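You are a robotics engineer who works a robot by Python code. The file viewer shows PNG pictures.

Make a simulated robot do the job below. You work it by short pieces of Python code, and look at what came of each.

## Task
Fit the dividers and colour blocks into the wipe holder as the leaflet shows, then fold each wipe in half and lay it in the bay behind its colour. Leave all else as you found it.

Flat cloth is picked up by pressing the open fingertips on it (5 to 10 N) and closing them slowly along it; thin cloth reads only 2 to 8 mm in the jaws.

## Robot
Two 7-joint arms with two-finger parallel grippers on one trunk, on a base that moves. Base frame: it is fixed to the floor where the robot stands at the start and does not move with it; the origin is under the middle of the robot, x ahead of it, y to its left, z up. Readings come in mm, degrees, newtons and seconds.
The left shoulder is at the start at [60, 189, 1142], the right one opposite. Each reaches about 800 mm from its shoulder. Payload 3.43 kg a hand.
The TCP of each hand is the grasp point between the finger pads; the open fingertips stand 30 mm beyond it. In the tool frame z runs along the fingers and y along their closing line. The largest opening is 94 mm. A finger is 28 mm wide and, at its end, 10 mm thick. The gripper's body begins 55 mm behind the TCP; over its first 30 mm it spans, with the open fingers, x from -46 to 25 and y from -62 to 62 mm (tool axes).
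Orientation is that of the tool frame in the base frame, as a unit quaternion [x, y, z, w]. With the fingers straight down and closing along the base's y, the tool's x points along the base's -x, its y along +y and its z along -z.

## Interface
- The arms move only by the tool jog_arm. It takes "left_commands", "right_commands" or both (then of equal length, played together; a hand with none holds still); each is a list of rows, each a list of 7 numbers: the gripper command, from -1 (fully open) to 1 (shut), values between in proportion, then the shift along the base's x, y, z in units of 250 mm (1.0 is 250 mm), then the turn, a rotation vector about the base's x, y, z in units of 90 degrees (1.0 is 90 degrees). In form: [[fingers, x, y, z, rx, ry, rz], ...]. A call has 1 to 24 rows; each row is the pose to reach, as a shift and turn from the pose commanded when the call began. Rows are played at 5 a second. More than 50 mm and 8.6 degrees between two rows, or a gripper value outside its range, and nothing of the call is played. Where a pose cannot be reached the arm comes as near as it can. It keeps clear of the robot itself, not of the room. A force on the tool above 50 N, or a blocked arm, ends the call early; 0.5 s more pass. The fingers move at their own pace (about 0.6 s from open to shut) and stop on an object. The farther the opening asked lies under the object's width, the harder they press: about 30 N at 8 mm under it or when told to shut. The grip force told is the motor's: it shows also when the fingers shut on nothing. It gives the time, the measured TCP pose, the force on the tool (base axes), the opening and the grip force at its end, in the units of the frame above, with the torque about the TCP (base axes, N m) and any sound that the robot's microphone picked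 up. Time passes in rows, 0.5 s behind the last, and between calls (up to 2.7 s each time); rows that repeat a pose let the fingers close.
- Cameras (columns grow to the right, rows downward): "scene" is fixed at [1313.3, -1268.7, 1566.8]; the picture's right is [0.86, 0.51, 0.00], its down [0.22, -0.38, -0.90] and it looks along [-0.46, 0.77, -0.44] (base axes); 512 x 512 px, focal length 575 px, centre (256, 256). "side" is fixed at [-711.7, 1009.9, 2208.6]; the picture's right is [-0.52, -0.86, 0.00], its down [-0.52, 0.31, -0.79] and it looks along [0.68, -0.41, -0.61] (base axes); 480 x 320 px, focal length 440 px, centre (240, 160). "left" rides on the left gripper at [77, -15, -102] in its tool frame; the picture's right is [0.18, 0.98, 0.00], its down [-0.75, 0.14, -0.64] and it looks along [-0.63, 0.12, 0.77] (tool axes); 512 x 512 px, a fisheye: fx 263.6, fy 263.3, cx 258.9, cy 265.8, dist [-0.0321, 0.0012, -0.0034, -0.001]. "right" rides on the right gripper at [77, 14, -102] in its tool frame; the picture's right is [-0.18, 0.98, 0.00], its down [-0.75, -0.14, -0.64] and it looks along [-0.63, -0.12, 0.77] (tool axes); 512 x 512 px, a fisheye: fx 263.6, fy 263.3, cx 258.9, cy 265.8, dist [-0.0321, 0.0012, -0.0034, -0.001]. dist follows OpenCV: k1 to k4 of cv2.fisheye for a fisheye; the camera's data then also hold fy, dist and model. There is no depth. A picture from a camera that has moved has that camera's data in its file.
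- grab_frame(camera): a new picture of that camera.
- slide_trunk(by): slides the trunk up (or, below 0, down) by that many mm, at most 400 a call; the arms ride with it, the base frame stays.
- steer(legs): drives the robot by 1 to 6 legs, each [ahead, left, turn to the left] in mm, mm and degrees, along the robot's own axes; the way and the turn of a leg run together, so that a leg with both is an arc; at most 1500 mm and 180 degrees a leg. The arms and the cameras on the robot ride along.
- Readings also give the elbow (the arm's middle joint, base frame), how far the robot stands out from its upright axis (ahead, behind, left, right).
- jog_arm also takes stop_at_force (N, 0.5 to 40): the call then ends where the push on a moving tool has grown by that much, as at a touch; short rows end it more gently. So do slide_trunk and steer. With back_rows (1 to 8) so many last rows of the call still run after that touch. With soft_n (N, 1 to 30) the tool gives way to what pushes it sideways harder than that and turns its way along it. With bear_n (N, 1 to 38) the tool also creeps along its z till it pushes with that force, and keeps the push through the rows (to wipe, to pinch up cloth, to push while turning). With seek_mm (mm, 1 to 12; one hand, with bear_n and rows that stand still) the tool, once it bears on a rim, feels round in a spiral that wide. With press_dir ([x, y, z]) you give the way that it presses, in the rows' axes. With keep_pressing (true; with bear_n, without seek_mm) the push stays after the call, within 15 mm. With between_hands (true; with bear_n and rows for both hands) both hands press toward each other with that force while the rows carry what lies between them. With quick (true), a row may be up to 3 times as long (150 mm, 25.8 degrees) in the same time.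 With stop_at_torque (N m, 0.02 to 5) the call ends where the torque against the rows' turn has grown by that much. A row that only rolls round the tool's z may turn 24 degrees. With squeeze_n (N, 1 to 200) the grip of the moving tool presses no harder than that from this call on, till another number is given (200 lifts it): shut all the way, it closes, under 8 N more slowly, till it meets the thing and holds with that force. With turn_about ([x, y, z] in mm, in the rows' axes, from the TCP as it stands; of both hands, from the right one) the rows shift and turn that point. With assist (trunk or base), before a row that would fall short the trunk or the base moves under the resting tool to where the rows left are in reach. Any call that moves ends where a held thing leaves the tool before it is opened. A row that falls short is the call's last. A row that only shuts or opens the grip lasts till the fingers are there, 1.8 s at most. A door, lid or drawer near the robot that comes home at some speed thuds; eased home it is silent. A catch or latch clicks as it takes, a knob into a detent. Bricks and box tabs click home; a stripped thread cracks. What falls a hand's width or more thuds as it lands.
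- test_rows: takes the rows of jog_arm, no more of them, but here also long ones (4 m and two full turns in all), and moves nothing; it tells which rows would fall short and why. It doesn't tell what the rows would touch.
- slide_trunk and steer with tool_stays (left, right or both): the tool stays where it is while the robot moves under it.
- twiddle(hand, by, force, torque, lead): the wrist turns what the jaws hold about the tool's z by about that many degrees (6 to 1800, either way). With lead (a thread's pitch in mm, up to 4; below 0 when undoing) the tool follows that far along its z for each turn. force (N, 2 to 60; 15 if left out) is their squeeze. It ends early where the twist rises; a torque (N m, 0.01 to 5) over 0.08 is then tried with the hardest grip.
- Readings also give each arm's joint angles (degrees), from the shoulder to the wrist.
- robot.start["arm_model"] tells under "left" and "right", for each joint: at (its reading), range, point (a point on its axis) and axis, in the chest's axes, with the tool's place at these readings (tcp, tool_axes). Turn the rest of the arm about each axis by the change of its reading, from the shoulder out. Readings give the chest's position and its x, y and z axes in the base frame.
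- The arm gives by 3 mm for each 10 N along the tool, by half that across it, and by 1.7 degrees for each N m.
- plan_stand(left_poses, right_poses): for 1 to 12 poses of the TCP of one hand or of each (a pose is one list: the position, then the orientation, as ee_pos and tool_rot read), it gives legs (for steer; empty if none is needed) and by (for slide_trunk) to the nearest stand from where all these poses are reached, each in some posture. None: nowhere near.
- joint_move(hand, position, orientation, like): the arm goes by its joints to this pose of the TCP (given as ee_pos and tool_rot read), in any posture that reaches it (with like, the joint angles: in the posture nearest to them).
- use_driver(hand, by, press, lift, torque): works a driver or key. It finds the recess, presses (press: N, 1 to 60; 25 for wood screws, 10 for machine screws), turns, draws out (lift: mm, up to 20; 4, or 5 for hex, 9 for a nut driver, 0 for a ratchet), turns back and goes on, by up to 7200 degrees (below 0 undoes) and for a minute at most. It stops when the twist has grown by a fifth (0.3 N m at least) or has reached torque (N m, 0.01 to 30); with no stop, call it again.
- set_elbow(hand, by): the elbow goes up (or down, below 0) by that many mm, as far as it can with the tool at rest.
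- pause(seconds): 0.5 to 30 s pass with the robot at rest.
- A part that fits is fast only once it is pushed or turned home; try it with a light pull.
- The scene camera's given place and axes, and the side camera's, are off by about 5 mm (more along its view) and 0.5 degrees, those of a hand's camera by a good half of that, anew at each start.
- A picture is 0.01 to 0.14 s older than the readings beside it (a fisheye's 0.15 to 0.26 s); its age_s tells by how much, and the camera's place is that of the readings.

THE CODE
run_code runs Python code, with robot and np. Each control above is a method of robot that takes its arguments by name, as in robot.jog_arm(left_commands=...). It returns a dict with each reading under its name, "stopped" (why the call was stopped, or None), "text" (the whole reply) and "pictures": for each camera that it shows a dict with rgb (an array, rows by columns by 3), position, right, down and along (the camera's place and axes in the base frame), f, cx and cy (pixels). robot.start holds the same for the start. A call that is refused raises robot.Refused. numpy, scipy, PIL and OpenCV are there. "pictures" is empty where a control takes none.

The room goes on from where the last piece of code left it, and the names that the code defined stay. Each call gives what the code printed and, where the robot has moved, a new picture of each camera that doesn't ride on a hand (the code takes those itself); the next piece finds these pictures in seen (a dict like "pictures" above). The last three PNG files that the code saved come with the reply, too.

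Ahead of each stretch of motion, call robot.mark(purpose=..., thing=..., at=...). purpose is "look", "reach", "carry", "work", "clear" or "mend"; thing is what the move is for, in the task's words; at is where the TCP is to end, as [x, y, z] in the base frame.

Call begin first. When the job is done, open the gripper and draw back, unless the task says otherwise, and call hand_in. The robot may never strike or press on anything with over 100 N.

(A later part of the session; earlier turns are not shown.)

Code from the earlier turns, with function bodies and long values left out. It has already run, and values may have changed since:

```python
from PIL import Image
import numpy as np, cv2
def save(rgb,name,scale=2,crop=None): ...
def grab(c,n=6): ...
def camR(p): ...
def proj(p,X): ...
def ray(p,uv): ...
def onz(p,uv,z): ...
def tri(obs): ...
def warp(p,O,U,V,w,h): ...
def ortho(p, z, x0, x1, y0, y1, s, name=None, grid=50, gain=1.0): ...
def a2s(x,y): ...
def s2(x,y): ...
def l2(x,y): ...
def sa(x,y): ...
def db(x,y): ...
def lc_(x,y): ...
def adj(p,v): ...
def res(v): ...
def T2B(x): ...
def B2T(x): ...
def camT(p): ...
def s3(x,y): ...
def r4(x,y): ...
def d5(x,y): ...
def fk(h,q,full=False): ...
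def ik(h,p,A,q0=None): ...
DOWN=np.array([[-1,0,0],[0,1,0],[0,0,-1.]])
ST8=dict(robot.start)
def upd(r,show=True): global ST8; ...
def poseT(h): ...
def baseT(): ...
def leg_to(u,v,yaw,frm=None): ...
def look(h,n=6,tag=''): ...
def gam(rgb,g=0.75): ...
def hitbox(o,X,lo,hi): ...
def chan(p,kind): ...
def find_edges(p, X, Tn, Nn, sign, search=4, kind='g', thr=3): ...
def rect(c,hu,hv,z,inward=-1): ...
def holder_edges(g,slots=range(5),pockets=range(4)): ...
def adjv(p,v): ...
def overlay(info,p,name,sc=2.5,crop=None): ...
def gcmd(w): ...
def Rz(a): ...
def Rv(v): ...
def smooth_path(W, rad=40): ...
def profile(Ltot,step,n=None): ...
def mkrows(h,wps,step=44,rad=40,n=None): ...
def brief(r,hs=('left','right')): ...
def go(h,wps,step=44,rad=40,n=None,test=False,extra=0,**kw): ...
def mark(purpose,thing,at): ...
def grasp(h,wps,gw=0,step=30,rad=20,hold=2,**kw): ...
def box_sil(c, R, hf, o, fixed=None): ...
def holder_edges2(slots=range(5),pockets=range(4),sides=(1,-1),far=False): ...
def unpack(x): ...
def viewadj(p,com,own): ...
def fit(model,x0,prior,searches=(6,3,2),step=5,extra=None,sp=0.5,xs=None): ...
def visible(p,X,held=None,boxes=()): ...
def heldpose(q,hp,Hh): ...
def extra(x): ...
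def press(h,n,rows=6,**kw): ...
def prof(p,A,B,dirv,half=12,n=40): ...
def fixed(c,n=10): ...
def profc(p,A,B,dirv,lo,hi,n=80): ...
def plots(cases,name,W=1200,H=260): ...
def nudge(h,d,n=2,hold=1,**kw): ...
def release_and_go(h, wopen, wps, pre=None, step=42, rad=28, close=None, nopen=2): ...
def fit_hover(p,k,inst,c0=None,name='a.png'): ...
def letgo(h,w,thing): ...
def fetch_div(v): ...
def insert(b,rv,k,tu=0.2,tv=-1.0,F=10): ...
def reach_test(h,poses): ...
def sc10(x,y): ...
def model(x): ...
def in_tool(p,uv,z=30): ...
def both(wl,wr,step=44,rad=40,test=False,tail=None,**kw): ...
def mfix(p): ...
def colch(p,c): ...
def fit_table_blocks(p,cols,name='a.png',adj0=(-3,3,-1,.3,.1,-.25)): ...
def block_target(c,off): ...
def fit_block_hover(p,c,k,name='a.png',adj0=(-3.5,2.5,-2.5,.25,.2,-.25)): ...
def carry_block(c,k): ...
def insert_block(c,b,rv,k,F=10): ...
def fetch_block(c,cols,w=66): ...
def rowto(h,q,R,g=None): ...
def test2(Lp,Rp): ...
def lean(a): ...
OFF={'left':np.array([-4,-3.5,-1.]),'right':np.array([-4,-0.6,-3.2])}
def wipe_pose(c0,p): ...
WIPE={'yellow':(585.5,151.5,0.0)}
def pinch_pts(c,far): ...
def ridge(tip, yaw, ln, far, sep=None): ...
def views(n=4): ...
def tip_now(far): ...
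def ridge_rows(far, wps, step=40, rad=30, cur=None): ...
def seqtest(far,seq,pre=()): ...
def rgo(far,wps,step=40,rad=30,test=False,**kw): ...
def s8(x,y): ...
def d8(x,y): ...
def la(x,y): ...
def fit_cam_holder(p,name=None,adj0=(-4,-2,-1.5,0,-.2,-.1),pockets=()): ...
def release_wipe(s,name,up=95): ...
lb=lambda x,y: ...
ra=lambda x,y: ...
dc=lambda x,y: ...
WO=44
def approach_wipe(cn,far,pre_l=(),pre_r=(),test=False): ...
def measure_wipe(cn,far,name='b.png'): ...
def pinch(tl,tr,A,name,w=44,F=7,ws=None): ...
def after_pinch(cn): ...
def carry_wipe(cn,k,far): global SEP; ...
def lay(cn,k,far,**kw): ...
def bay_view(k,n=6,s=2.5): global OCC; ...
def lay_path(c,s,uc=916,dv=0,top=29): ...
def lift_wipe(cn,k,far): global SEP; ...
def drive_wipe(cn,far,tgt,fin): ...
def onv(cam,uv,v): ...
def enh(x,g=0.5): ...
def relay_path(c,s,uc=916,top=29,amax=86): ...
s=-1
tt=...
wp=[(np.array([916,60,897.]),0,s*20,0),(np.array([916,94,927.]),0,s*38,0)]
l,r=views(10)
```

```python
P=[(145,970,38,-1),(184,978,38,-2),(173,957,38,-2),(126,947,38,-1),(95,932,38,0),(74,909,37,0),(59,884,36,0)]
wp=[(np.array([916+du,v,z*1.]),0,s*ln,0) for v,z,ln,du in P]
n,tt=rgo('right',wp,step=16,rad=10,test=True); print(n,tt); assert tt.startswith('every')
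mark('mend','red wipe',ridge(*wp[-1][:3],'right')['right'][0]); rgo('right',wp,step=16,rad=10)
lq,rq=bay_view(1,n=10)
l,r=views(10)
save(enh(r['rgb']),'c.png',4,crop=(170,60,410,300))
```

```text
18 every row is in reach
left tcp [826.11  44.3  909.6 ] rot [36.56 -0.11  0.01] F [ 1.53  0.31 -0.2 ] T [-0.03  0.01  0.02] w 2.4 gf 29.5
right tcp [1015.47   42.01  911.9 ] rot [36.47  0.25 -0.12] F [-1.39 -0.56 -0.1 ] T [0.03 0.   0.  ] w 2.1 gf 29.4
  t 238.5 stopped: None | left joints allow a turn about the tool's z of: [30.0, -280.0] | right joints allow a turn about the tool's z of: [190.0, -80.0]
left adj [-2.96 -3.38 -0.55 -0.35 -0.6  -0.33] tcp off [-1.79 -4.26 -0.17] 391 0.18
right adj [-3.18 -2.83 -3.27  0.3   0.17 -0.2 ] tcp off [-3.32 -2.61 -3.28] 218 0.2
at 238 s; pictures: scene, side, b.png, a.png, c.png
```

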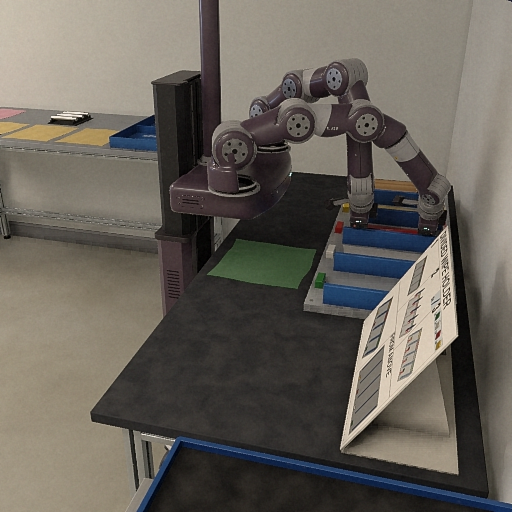

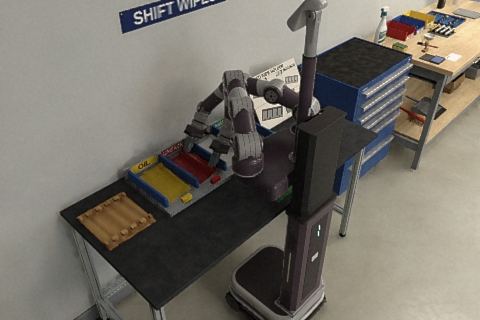

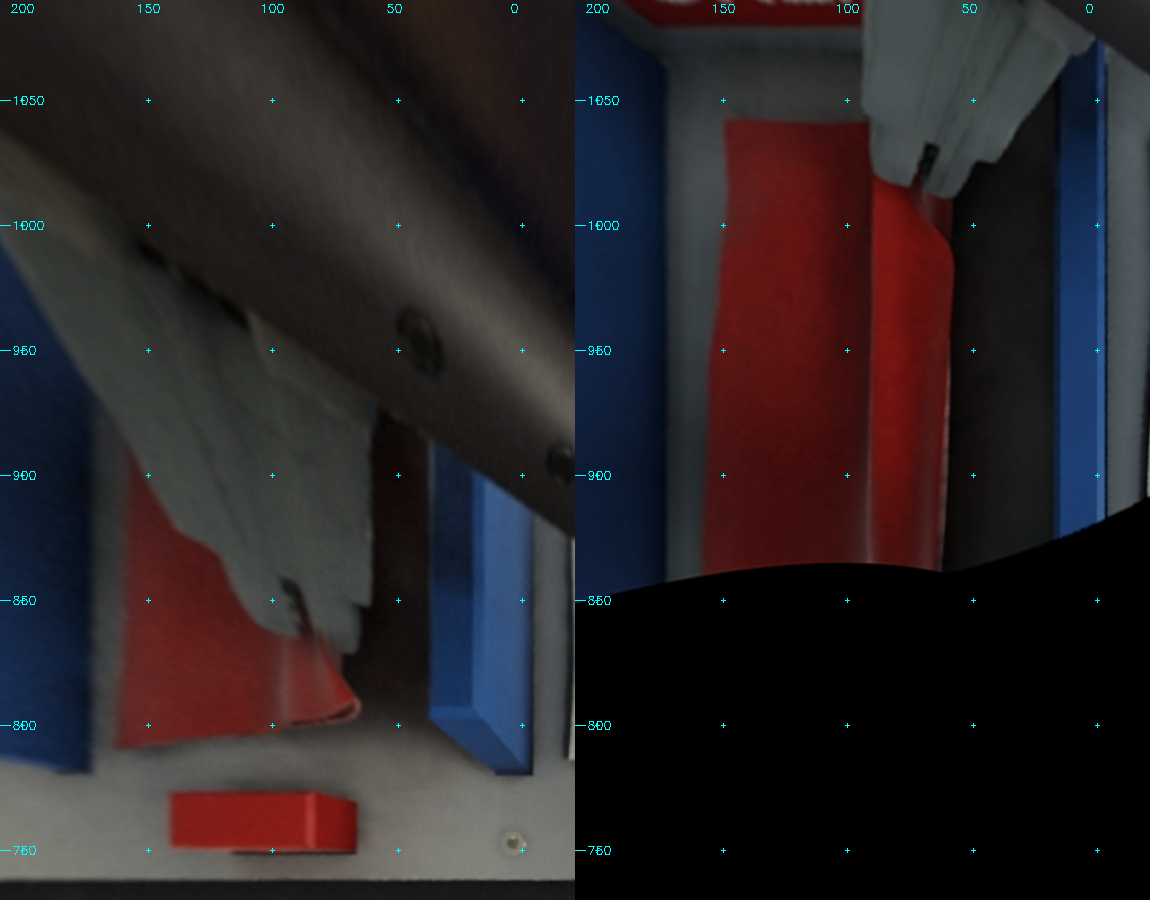

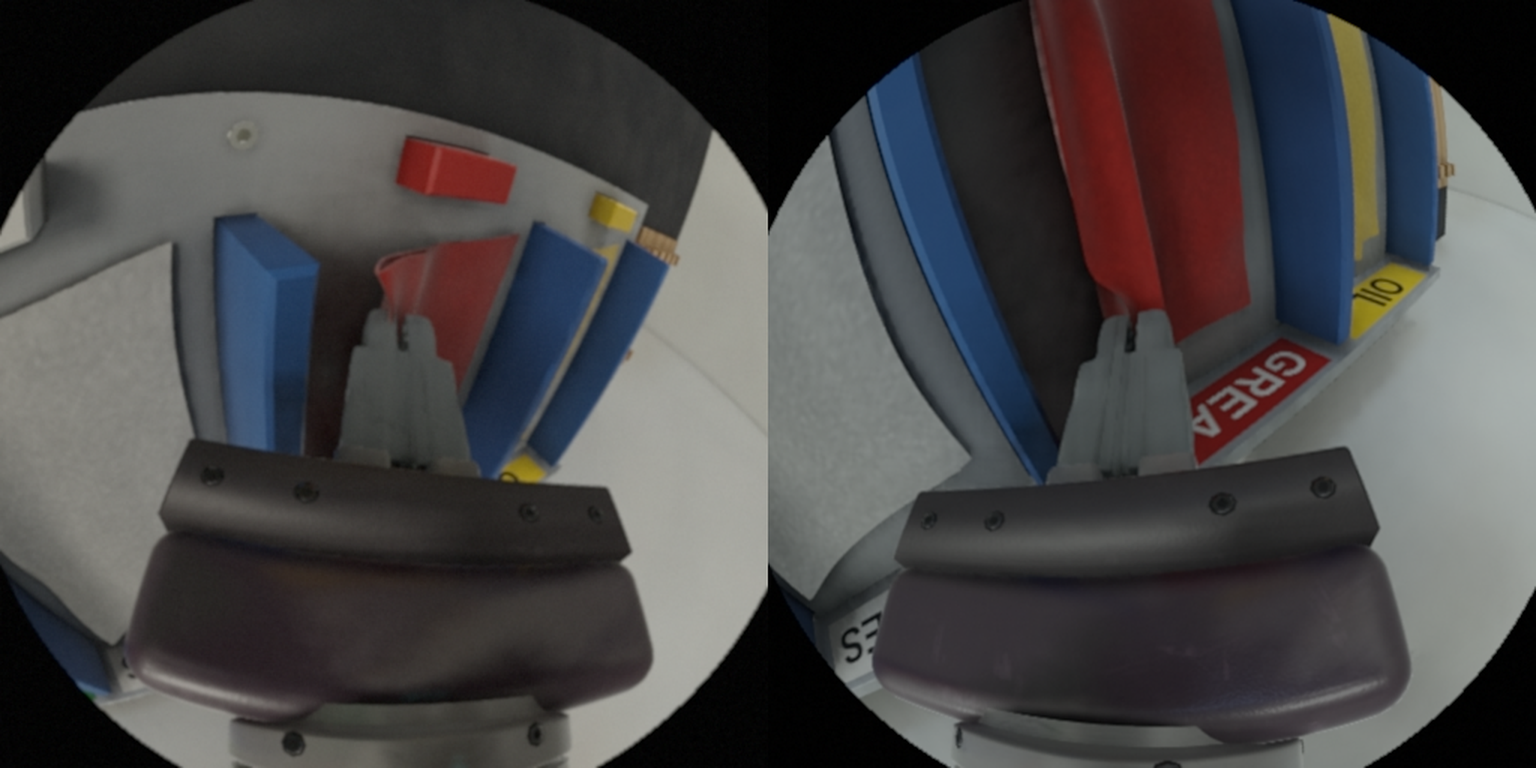

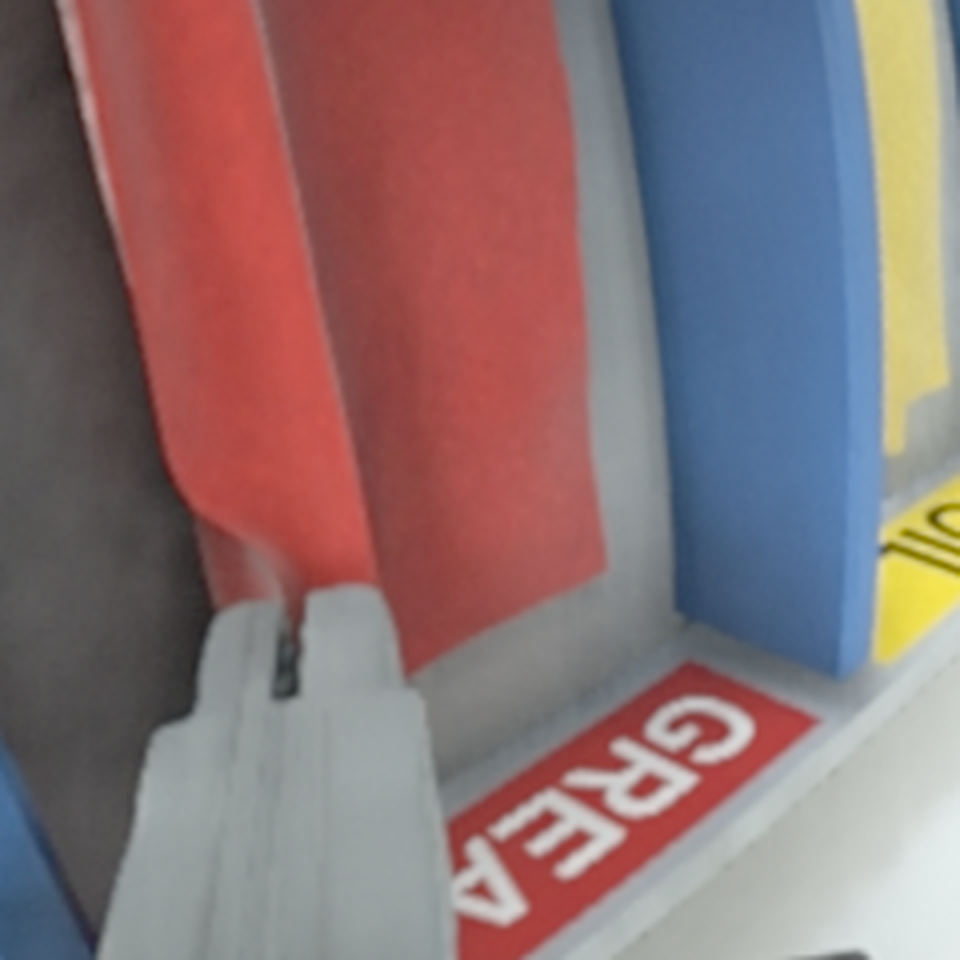

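```python
release_wipe(-1,'red wipe',up=75)
lq,rq=bay_view(1,n=10)
l,r=views(10)
save(enh(r['rgb']),'c.png',4,crop=(170,20,410,300))
```

```text
left tcp [826.31   4.07 973.3 ] rot [36.53 -0.11 -0.12] F [ 0.61  0.35 -0.2 ] T [-0.01  0.04  0.05] w 26.2 gf 0.0
right tcp [1015.88    1.01  976.  ] rot [36.34  0.04 -0.23] F [ 0.3  -0.81 -0.1 ] T [0.1  0.03 0.02] w 26.2 gf 0.1
  t 240.4 stopped: None | left joints allow a turn about the tool's z of: [60.0, -280.0] | right joints allow a turn about the tool's z of: [190.0, -150.0]
left adj [-5.31 -5.26 -1.56 -0.8  -0.91 -0.36] tcp off [-3.71 -6.75 -1.32] 367 0.16
right adj [-4.84 -3.59 -4.62  0.21 -0.03 -0.36] tcp off [-4.53 -3.74 -4.43] 293 0.23
at 240 s; pictures: scene, side, b.png, a.png, c.png
```

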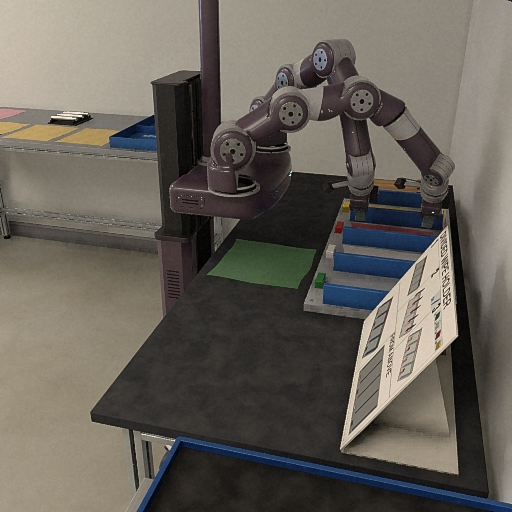

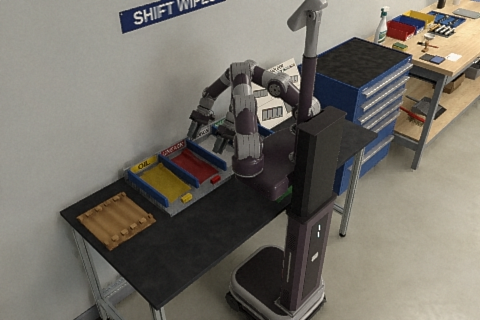

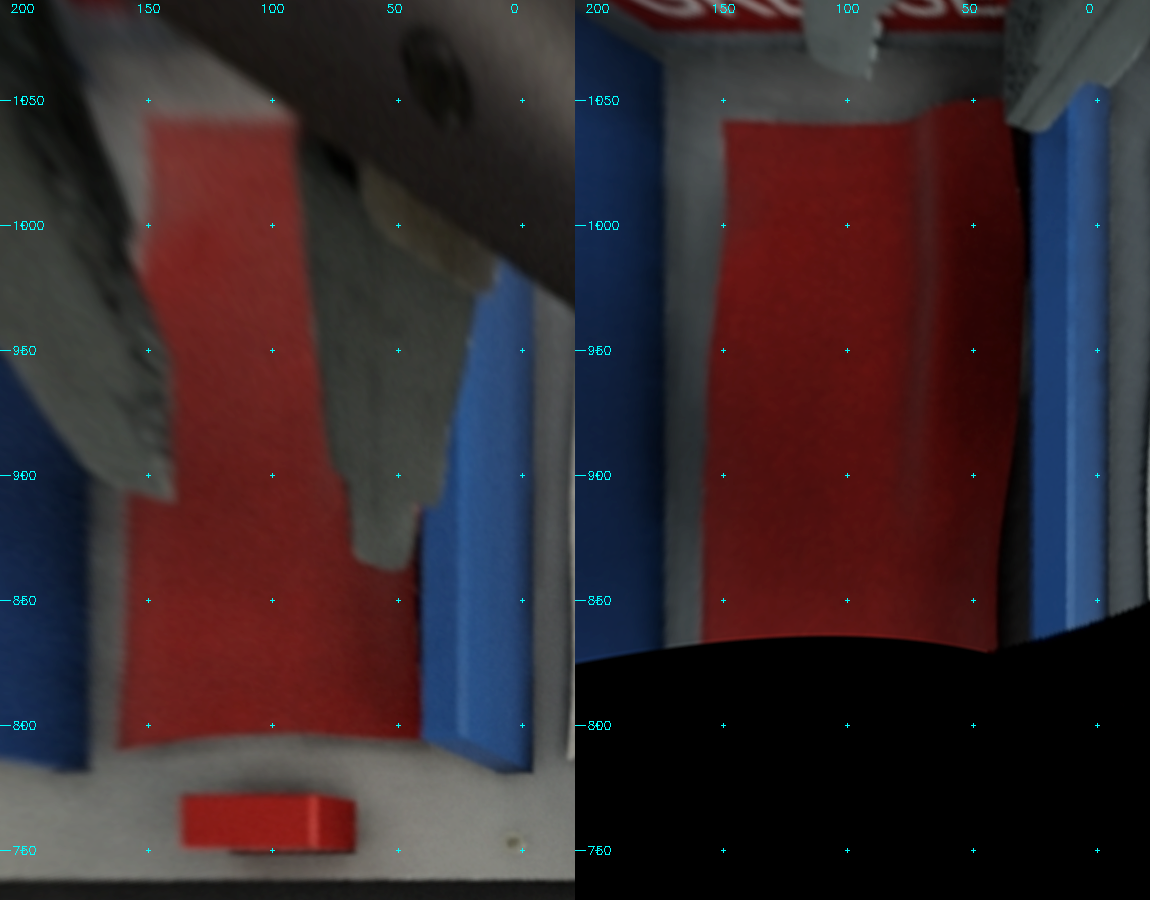

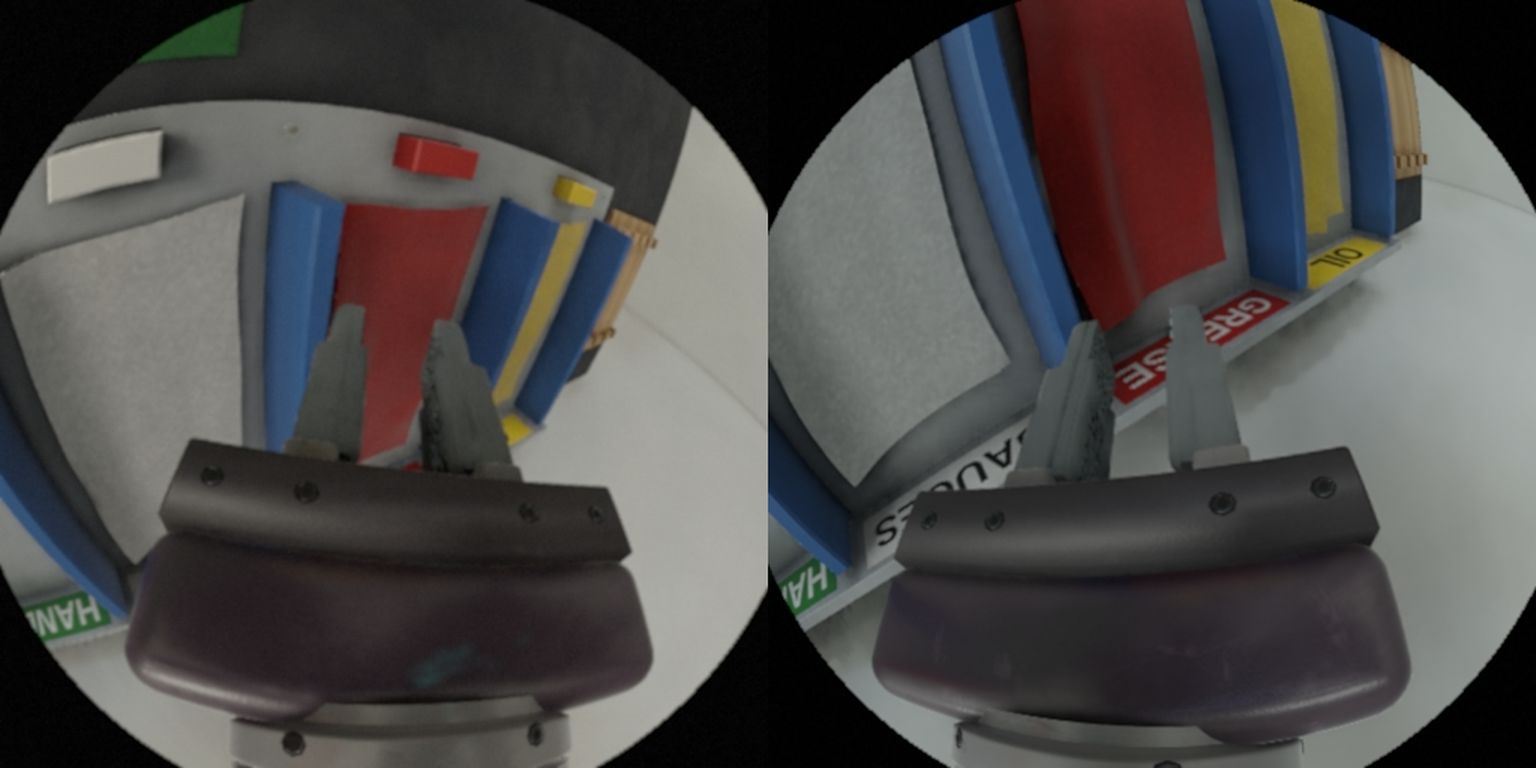

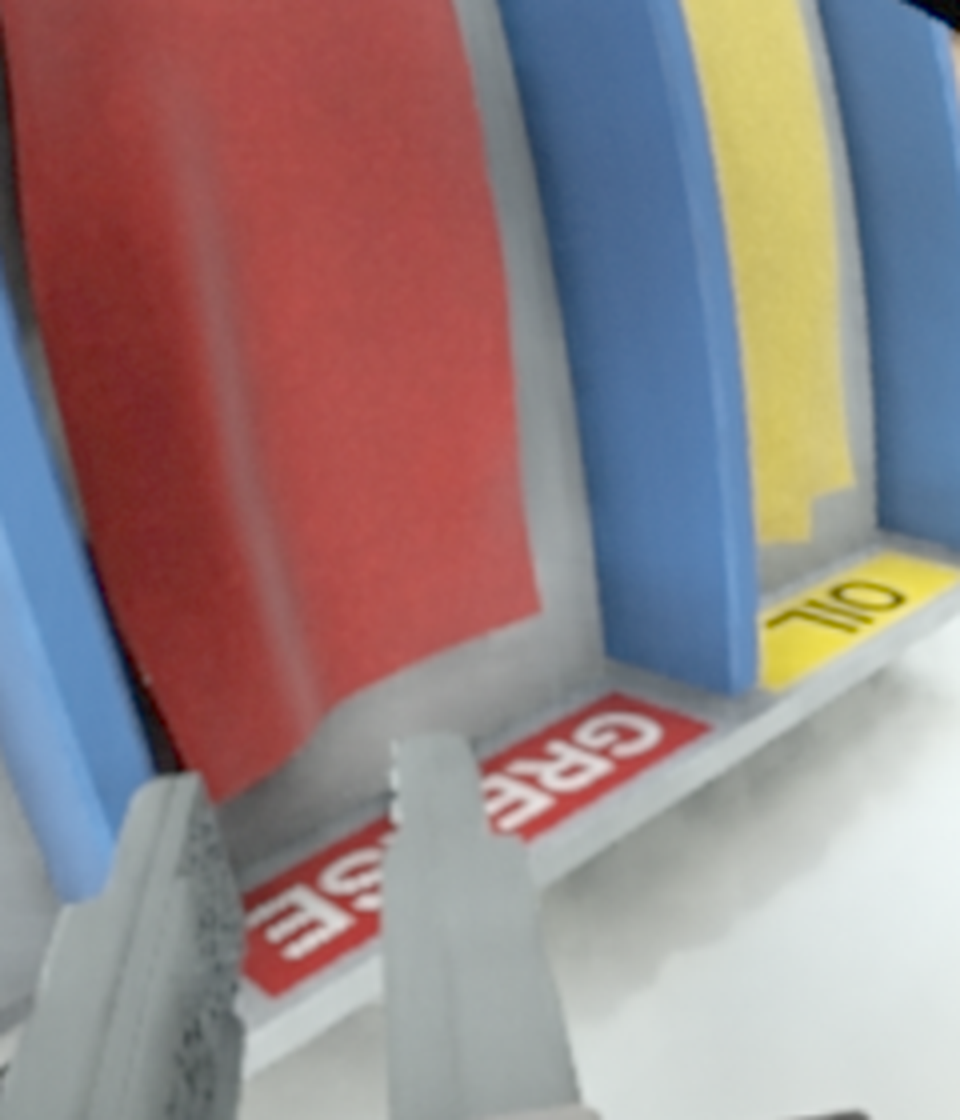

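```python
l,r=views(24)
OCC=[([785,94-75,850],[1060,94+75,872]),([785,274-85,850],[1060,274+75,872]),([785,-86-75,850],[1060,-86+75,872])]
lq,ol=fit_cam_holder(l,None,(-2,-3,0,-.2,-.4,-.1)); rq,orr=fit_cam_holder(r,None,(-3,-2,-4,0,.1,-.3))
a=ortho(lq,855.5,740,1090,170,380,2.6,None,25,1.4); b=ortho(rq,855.5,740,1090,170,380,2.6,None,25,1.4)
sd=fixed('side',30); c_=ortho(sd,855.5,740,1090,170,380,2.6,None,25,1.4)
Image.fromarray(np.hstack([a,b,c_])).save('b.png')
```

```text
left adj [-5.42 -5.3  -1.66 -0.8  -0.94 -0.36] tcp off [-3.79 -6.78 -1.38] 345 0.16
right adj [-3.81 -3.33 -4.23  0.11  0.09 -0.24] tcp off [-3.78 -3.49 -4.27] 230 0.16
at 240 s; pictures: a.png, b.png
```

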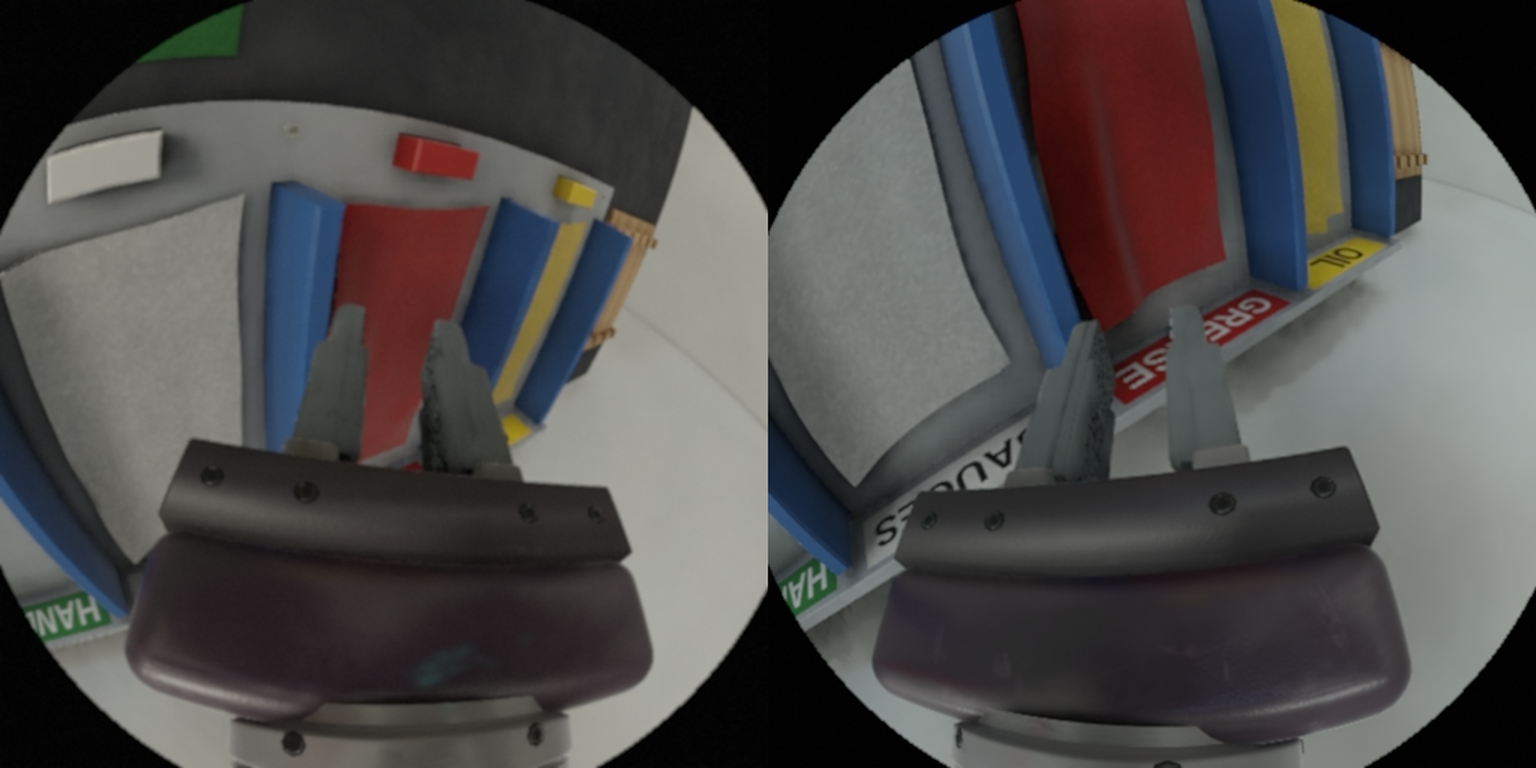

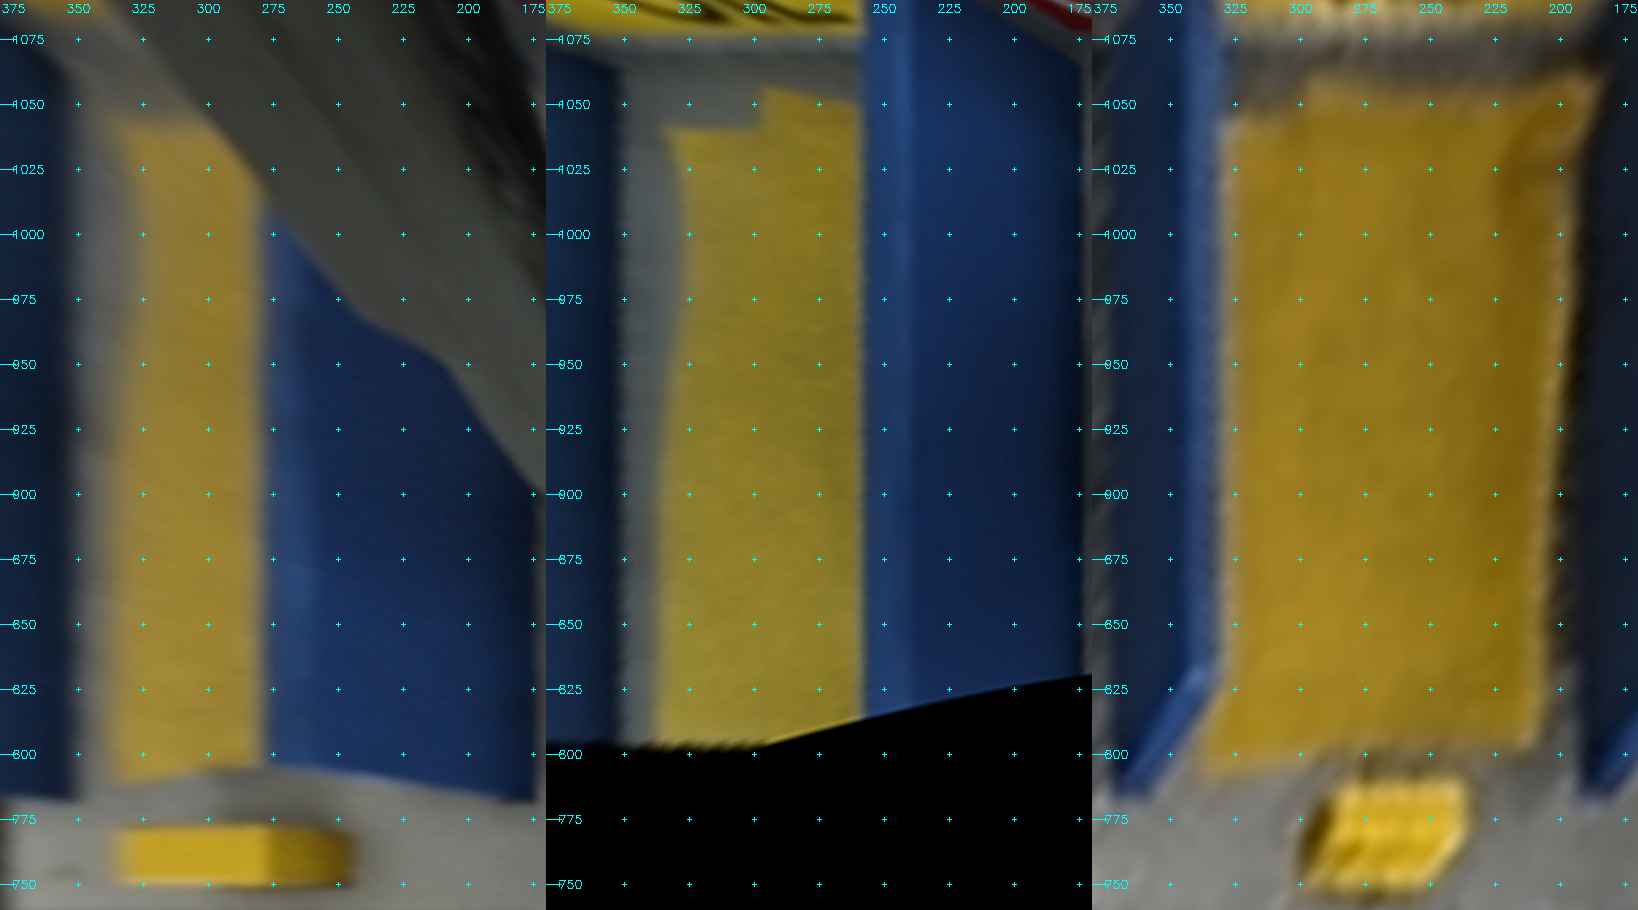

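```python
SEP=188
PP,Ap=pinch_pts('green','left'); b0=baseT(); gt=(195,WIPE['green'][1]+94,0); sh=np.array([gt[0]-b0[0],gt[1]-b0[1],0])
hr=PP['right']-sh; hr[2]=975; print(PP,hr)
hl=np.array([1022,310,930.])-OFF['left']
wl=[(np.array([850,130,1000.]),lean(-18),30),(np.array([960,280,990.]),lean(-3),33),(hl,DOWN,33)]
wr=[(np.array([990,-90,1000.]),lean(-22),34),(np.array([880,-150,990.]),lean(-8),40),(hr,Ap,WO)]
n,tt=both(wl,wr,step=40,rad=60,test=True); print(n,tt)
```

```text
{'left': array([ 683.9 , -148.76,  868.  ]), 'right': array([ 496.1 , -143.14,  870.2 ])} [ 765.22 -151.69  975.  ]
12 left hand would fall short: row 7, 8, 9, 10, 11, 12 (row 7: joint 7 at its end (1 is at the shoulder); short by 7.0 mm and 1.0 degrees; another posture of the arm reaches the last pose; with assist the robot looks for a place from which the rows are in reach)
at 240 s; pictures: scene, side
```

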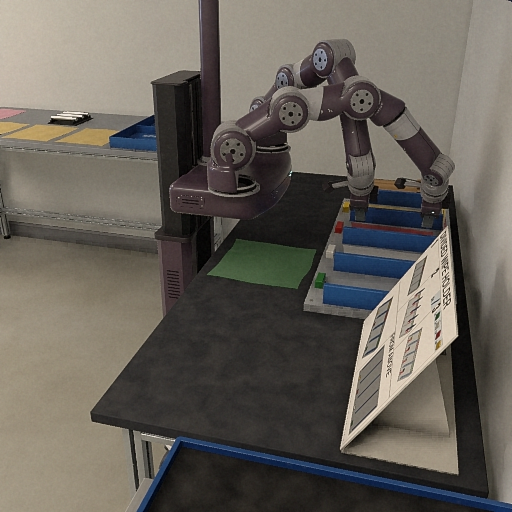

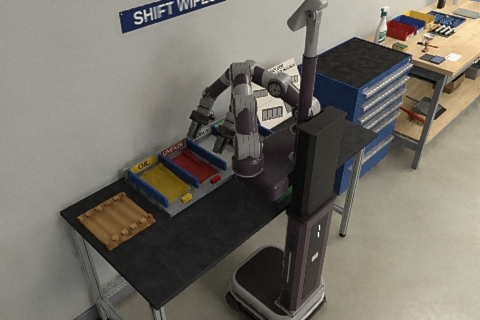

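```python
print(ST8['left_joint angles'],ST8['right_joint angles'],B2T(np.array(ST8['left_elbow'])),B2T(np.array(ST8['right_elbow'])))
am=robot.start['arm_model']
for h in am:
    print(h, am[h] if not isinstance(am[h],dict) else {k:(v if k!='joints' else [(j['at'],j['range']) for j in v]) for k,v in am[h].items()})
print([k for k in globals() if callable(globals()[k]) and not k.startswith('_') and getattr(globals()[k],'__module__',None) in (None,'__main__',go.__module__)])
```

```text
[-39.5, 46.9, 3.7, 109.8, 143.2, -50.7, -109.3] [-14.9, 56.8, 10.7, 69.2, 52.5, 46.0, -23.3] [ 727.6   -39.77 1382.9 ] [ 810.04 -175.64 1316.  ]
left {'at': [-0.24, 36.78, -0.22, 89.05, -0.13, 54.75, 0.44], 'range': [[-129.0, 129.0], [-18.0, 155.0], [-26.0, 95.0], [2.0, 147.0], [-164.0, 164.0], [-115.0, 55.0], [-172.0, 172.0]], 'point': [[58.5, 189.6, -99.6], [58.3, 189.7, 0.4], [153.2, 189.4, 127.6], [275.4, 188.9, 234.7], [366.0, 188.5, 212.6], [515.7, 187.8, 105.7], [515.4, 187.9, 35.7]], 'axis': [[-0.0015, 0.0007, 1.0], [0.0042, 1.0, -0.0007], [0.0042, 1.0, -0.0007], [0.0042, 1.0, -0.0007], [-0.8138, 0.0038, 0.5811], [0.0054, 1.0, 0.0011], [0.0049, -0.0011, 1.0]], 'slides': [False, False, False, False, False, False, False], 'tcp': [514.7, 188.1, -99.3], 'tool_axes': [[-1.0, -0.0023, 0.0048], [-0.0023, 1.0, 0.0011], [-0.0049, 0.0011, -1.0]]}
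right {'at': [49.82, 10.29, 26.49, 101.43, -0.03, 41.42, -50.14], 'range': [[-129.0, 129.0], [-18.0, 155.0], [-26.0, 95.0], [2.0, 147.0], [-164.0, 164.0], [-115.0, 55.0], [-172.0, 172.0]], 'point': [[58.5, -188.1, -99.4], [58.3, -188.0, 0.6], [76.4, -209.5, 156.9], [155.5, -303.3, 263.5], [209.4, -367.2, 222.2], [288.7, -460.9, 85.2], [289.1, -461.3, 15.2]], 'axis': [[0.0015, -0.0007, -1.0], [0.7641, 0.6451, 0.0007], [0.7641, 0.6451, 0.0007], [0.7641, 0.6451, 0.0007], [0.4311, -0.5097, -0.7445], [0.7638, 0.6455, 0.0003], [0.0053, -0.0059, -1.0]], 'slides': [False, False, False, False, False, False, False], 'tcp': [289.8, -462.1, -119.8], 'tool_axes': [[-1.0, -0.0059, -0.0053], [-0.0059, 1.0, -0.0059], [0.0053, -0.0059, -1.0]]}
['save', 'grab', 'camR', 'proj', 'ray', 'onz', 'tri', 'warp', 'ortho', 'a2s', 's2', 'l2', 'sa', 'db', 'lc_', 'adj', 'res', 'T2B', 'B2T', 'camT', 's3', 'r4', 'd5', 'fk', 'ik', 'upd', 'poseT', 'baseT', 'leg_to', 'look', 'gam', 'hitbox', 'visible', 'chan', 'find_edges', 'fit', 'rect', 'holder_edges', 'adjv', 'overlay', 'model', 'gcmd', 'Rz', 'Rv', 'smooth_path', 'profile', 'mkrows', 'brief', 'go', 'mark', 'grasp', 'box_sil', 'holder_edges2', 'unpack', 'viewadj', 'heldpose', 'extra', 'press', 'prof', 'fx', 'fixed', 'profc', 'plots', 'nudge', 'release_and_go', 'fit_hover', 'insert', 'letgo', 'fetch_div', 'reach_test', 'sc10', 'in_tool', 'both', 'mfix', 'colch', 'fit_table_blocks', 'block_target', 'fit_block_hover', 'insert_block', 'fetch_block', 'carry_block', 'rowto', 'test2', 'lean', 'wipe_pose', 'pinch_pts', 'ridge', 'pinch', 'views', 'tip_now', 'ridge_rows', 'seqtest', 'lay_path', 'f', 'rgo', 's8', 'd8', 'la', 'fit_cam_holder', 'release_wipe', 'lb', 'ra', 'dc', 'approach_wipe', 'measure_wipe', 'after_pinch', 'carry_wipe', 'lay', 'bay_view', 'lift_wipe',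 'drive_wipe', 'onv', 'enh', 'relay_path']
at 240 s; pictures: none, as the robot has not moved
```

```python
def pitch(b): return Rv([0,-b,0])   # b>0: wrist toward the robot, fingers forward
cands={}
for b in (0,10,20):
  for p1,l1 in (((830,90,985),-15),((820,120,975),-8),((860,60,990),-25),((830,150,975),0)):
    wl=[(np.array(p1,float),pitch(b)@lean(l1),30),(np.array([940,270,985.]),pitch(b/2)@lean(0),33),(hl,DOWN,33)]
    n,tt=both(wl,wr,step=40,rad=50,test=True); print(b,p1,l1,n,tt[:130]); cands[(b,p1)]=wl
```

```text
0 (830, 90, 985) -15 13 left hand would fall short: row 7, 8, 9, 10, 11, 12, 13 (row 7: joint 5, 7 at its end (1 is at the shoulder); short by 6.0 mm and 
0 (820, 120, 975) -8 13 left hand would fall short: row 7, 8, 9, 10, 11, 12, 13 (row 7: joint 5 at its end (1 is at the shoulder); short by 28.0 mm and 1.
0 (860, 60, 990) -25 12 left hand would fall short: row 7, 8, 9, 10, 11, 12 (row 7: joint 5, 7 at its end (1 is at the shoulder); short by 20.0 mm and 2.0
0 (830, 150, 975) 0 14 left hand would fall short: row 6, 7, 8, 9, 10, 11, 12, 13, 14 (row 6: joint 5 at its end (1 is at the shoulder); short by 10.0 mm
10 (830, 90, 985) -15 13 left hand would fall short: row 8, 9, 10, 11, 12, 13 (row 8: joint 5, 7 at its end (1 is at the shoulder); short by 26.0 mm and 2.
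10 (820, 120, 975) -8 13 left hand would fall short: row 8, 9, 10, 11, 12, 13 (row 8: joint 5, 7 at its end (1 is at the shoulder); short by 41.0 mm and 2.
10 (860, 60, 990) -25 12 left hand would fall short: row 7, 8, 9, 10, 11, 12 (row 7: joint 5, 7 at its end (1 is at the shoulder); short by 5.0 mm and 1.0 
10 (830, 150, 975) 0 14 every row is in reach
20 (830, 90, 985) -15 14 left hand would fall short: row 9, 10, 11, 12, 13, 14 (row 9: the arm can't take that pose from this posture; short by 33.0 mm and
20 (820, 120, 975) -8 14 every row is in reach
20 (860, 60, 990) -25 13 left hand would fall short: row 9, 10, 11, 12, 13 (row 9: joint 7 at its end (1 is at the shoulder); short by 35.0 mm and 4.0 degr
20 (830, 150, 975) 0 14 every row is in reach
at 240 s; pictures: scene, side
```

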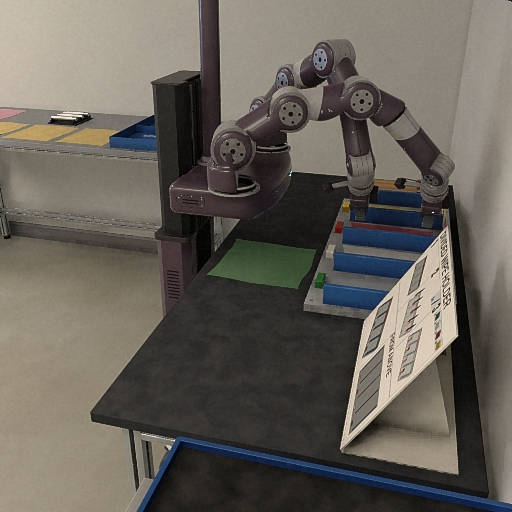

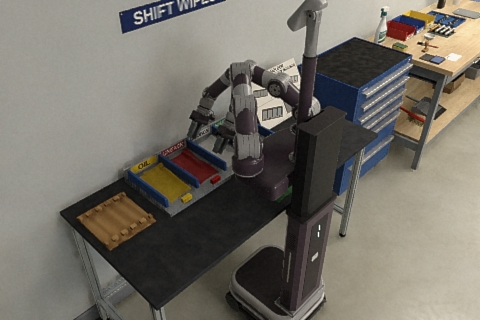

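```python
wl=[(np.array([825,138,978.]),pitch(19)@lean(-3),30),(np.array([945,272,985.]),pitch(9),33),(hl,DOWN,33)]
n,tt=both(wl,wr,step=40,rad=50,test=True); print(n,tt); assert tt.startswith('every')
mark('mend','yellow wipe',hl); both(wl,wr,step=40,rad=50)
print(ST8['left_joint angles'],ST8['right_joint angles'])
l,r=views(20)
OCC=[([785,94-75,850],[1060,94+75,872]),([785,274-85,850],[1060,274+75,872]),([785,-86-75,850],[1060,-86+75,872])]
lq,ol=fit_cam_holder(l,None,(-3,-3,-1,-.3,-.6,-.2))
ortho(lq,855.5,850,1090,170,380,4.5,'b.png',25,1.4)
save(gam(l['rgb']),'c.png',4,crop=(120,60,400,320))
```

```text
Traceback (most recent call last):
  File "code109", line 2, in <module>
    n,tt=both(wl,wr,step=40,rad=50,test=True); print(n,tt); assert tt.startswith('every')
         ~~~~^^^^^^^^^^^^^^^^^^^^^^^^^^^^^^^^
  File "code44", line 12, in both
    if test: return n,robot.test_rows(left_commands=rl,right_commands=rr)['text']
                      ~~~~~~~~~~~~~~~^^^^^^^^^^^^^^^^^^^^^^^^^^^^^^^^^^^^
Refused: the rows must be a list of 1 to 24 entries
at 240 s; pictures: none, as the robot has not moved
```

```python
wl=[(np.array([825,138,978.]),pitch(19)@lean(-3),30),(np.array([945,272,985.]),pitch(9)@DOWN,33),(hl,DOWN,33)]
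n,tt=both(wl,wr,step=40,rad=50,test=True); print(n,tt); assert tt.startswith('every') and n<17
mark('mend','yellow wipe',hl); both(wl,wr,step=40,rad=50)
print(ST8['left_joint angles'],ST8['right_joint angles'])
l,r=views(20)
OCC=[([785,94-75,850],[1060,94+75,872]),([785,274-85,850],[1060,274+75,872]),([785,-86-75,850],[1060,-86+75,872])]
lq,ol=fit_cam_holder(l,None,(-3,-3,-1,-.3,-.6,-.2))
ortho(lq,855.5,850,1090,170,380,4.5,'b.png',25,1.4)
save(gam(l['rgb']),'c.png',4,crop=(120,60,400,320))
```

```text
14 every row is in reach
left tcp [1026.52  313.5   931.  ] rot [-0.2   0.26  0.29] F [ 0.19 -0.05  0.3 ] T [0.03 0.02 0.  ] w 32.5 gf 0.0
right tcp [ 765.44 -150.85  974.7 ] rot [ 0.01  0.11 -2.48] F [ 0.43 -0.32  0.  ] T [0.04 0.05 0.  ] w 42.3 gf 0.0
  t 244.5 stopped: None | left joints allow a turn about the tool's z of: [150.0, -190.0] | right joints allow a turn about the tool's z of: [140.0, -200.0]
[20.3, 75.2, -15.2, 71.4, 0.0, 48.9, -20.3] [-22.8, 18.2, 25.0, 128.6, 0.0, 8.2, 25.6]
left adj [-2.75 -1.29  0.57  0.08 -0.5  -0.19] tcp off [-1.81 -1.39  1.27] 79 0.11
at 245 s; pictures: scene, side, a.png, b.png, c.png
```

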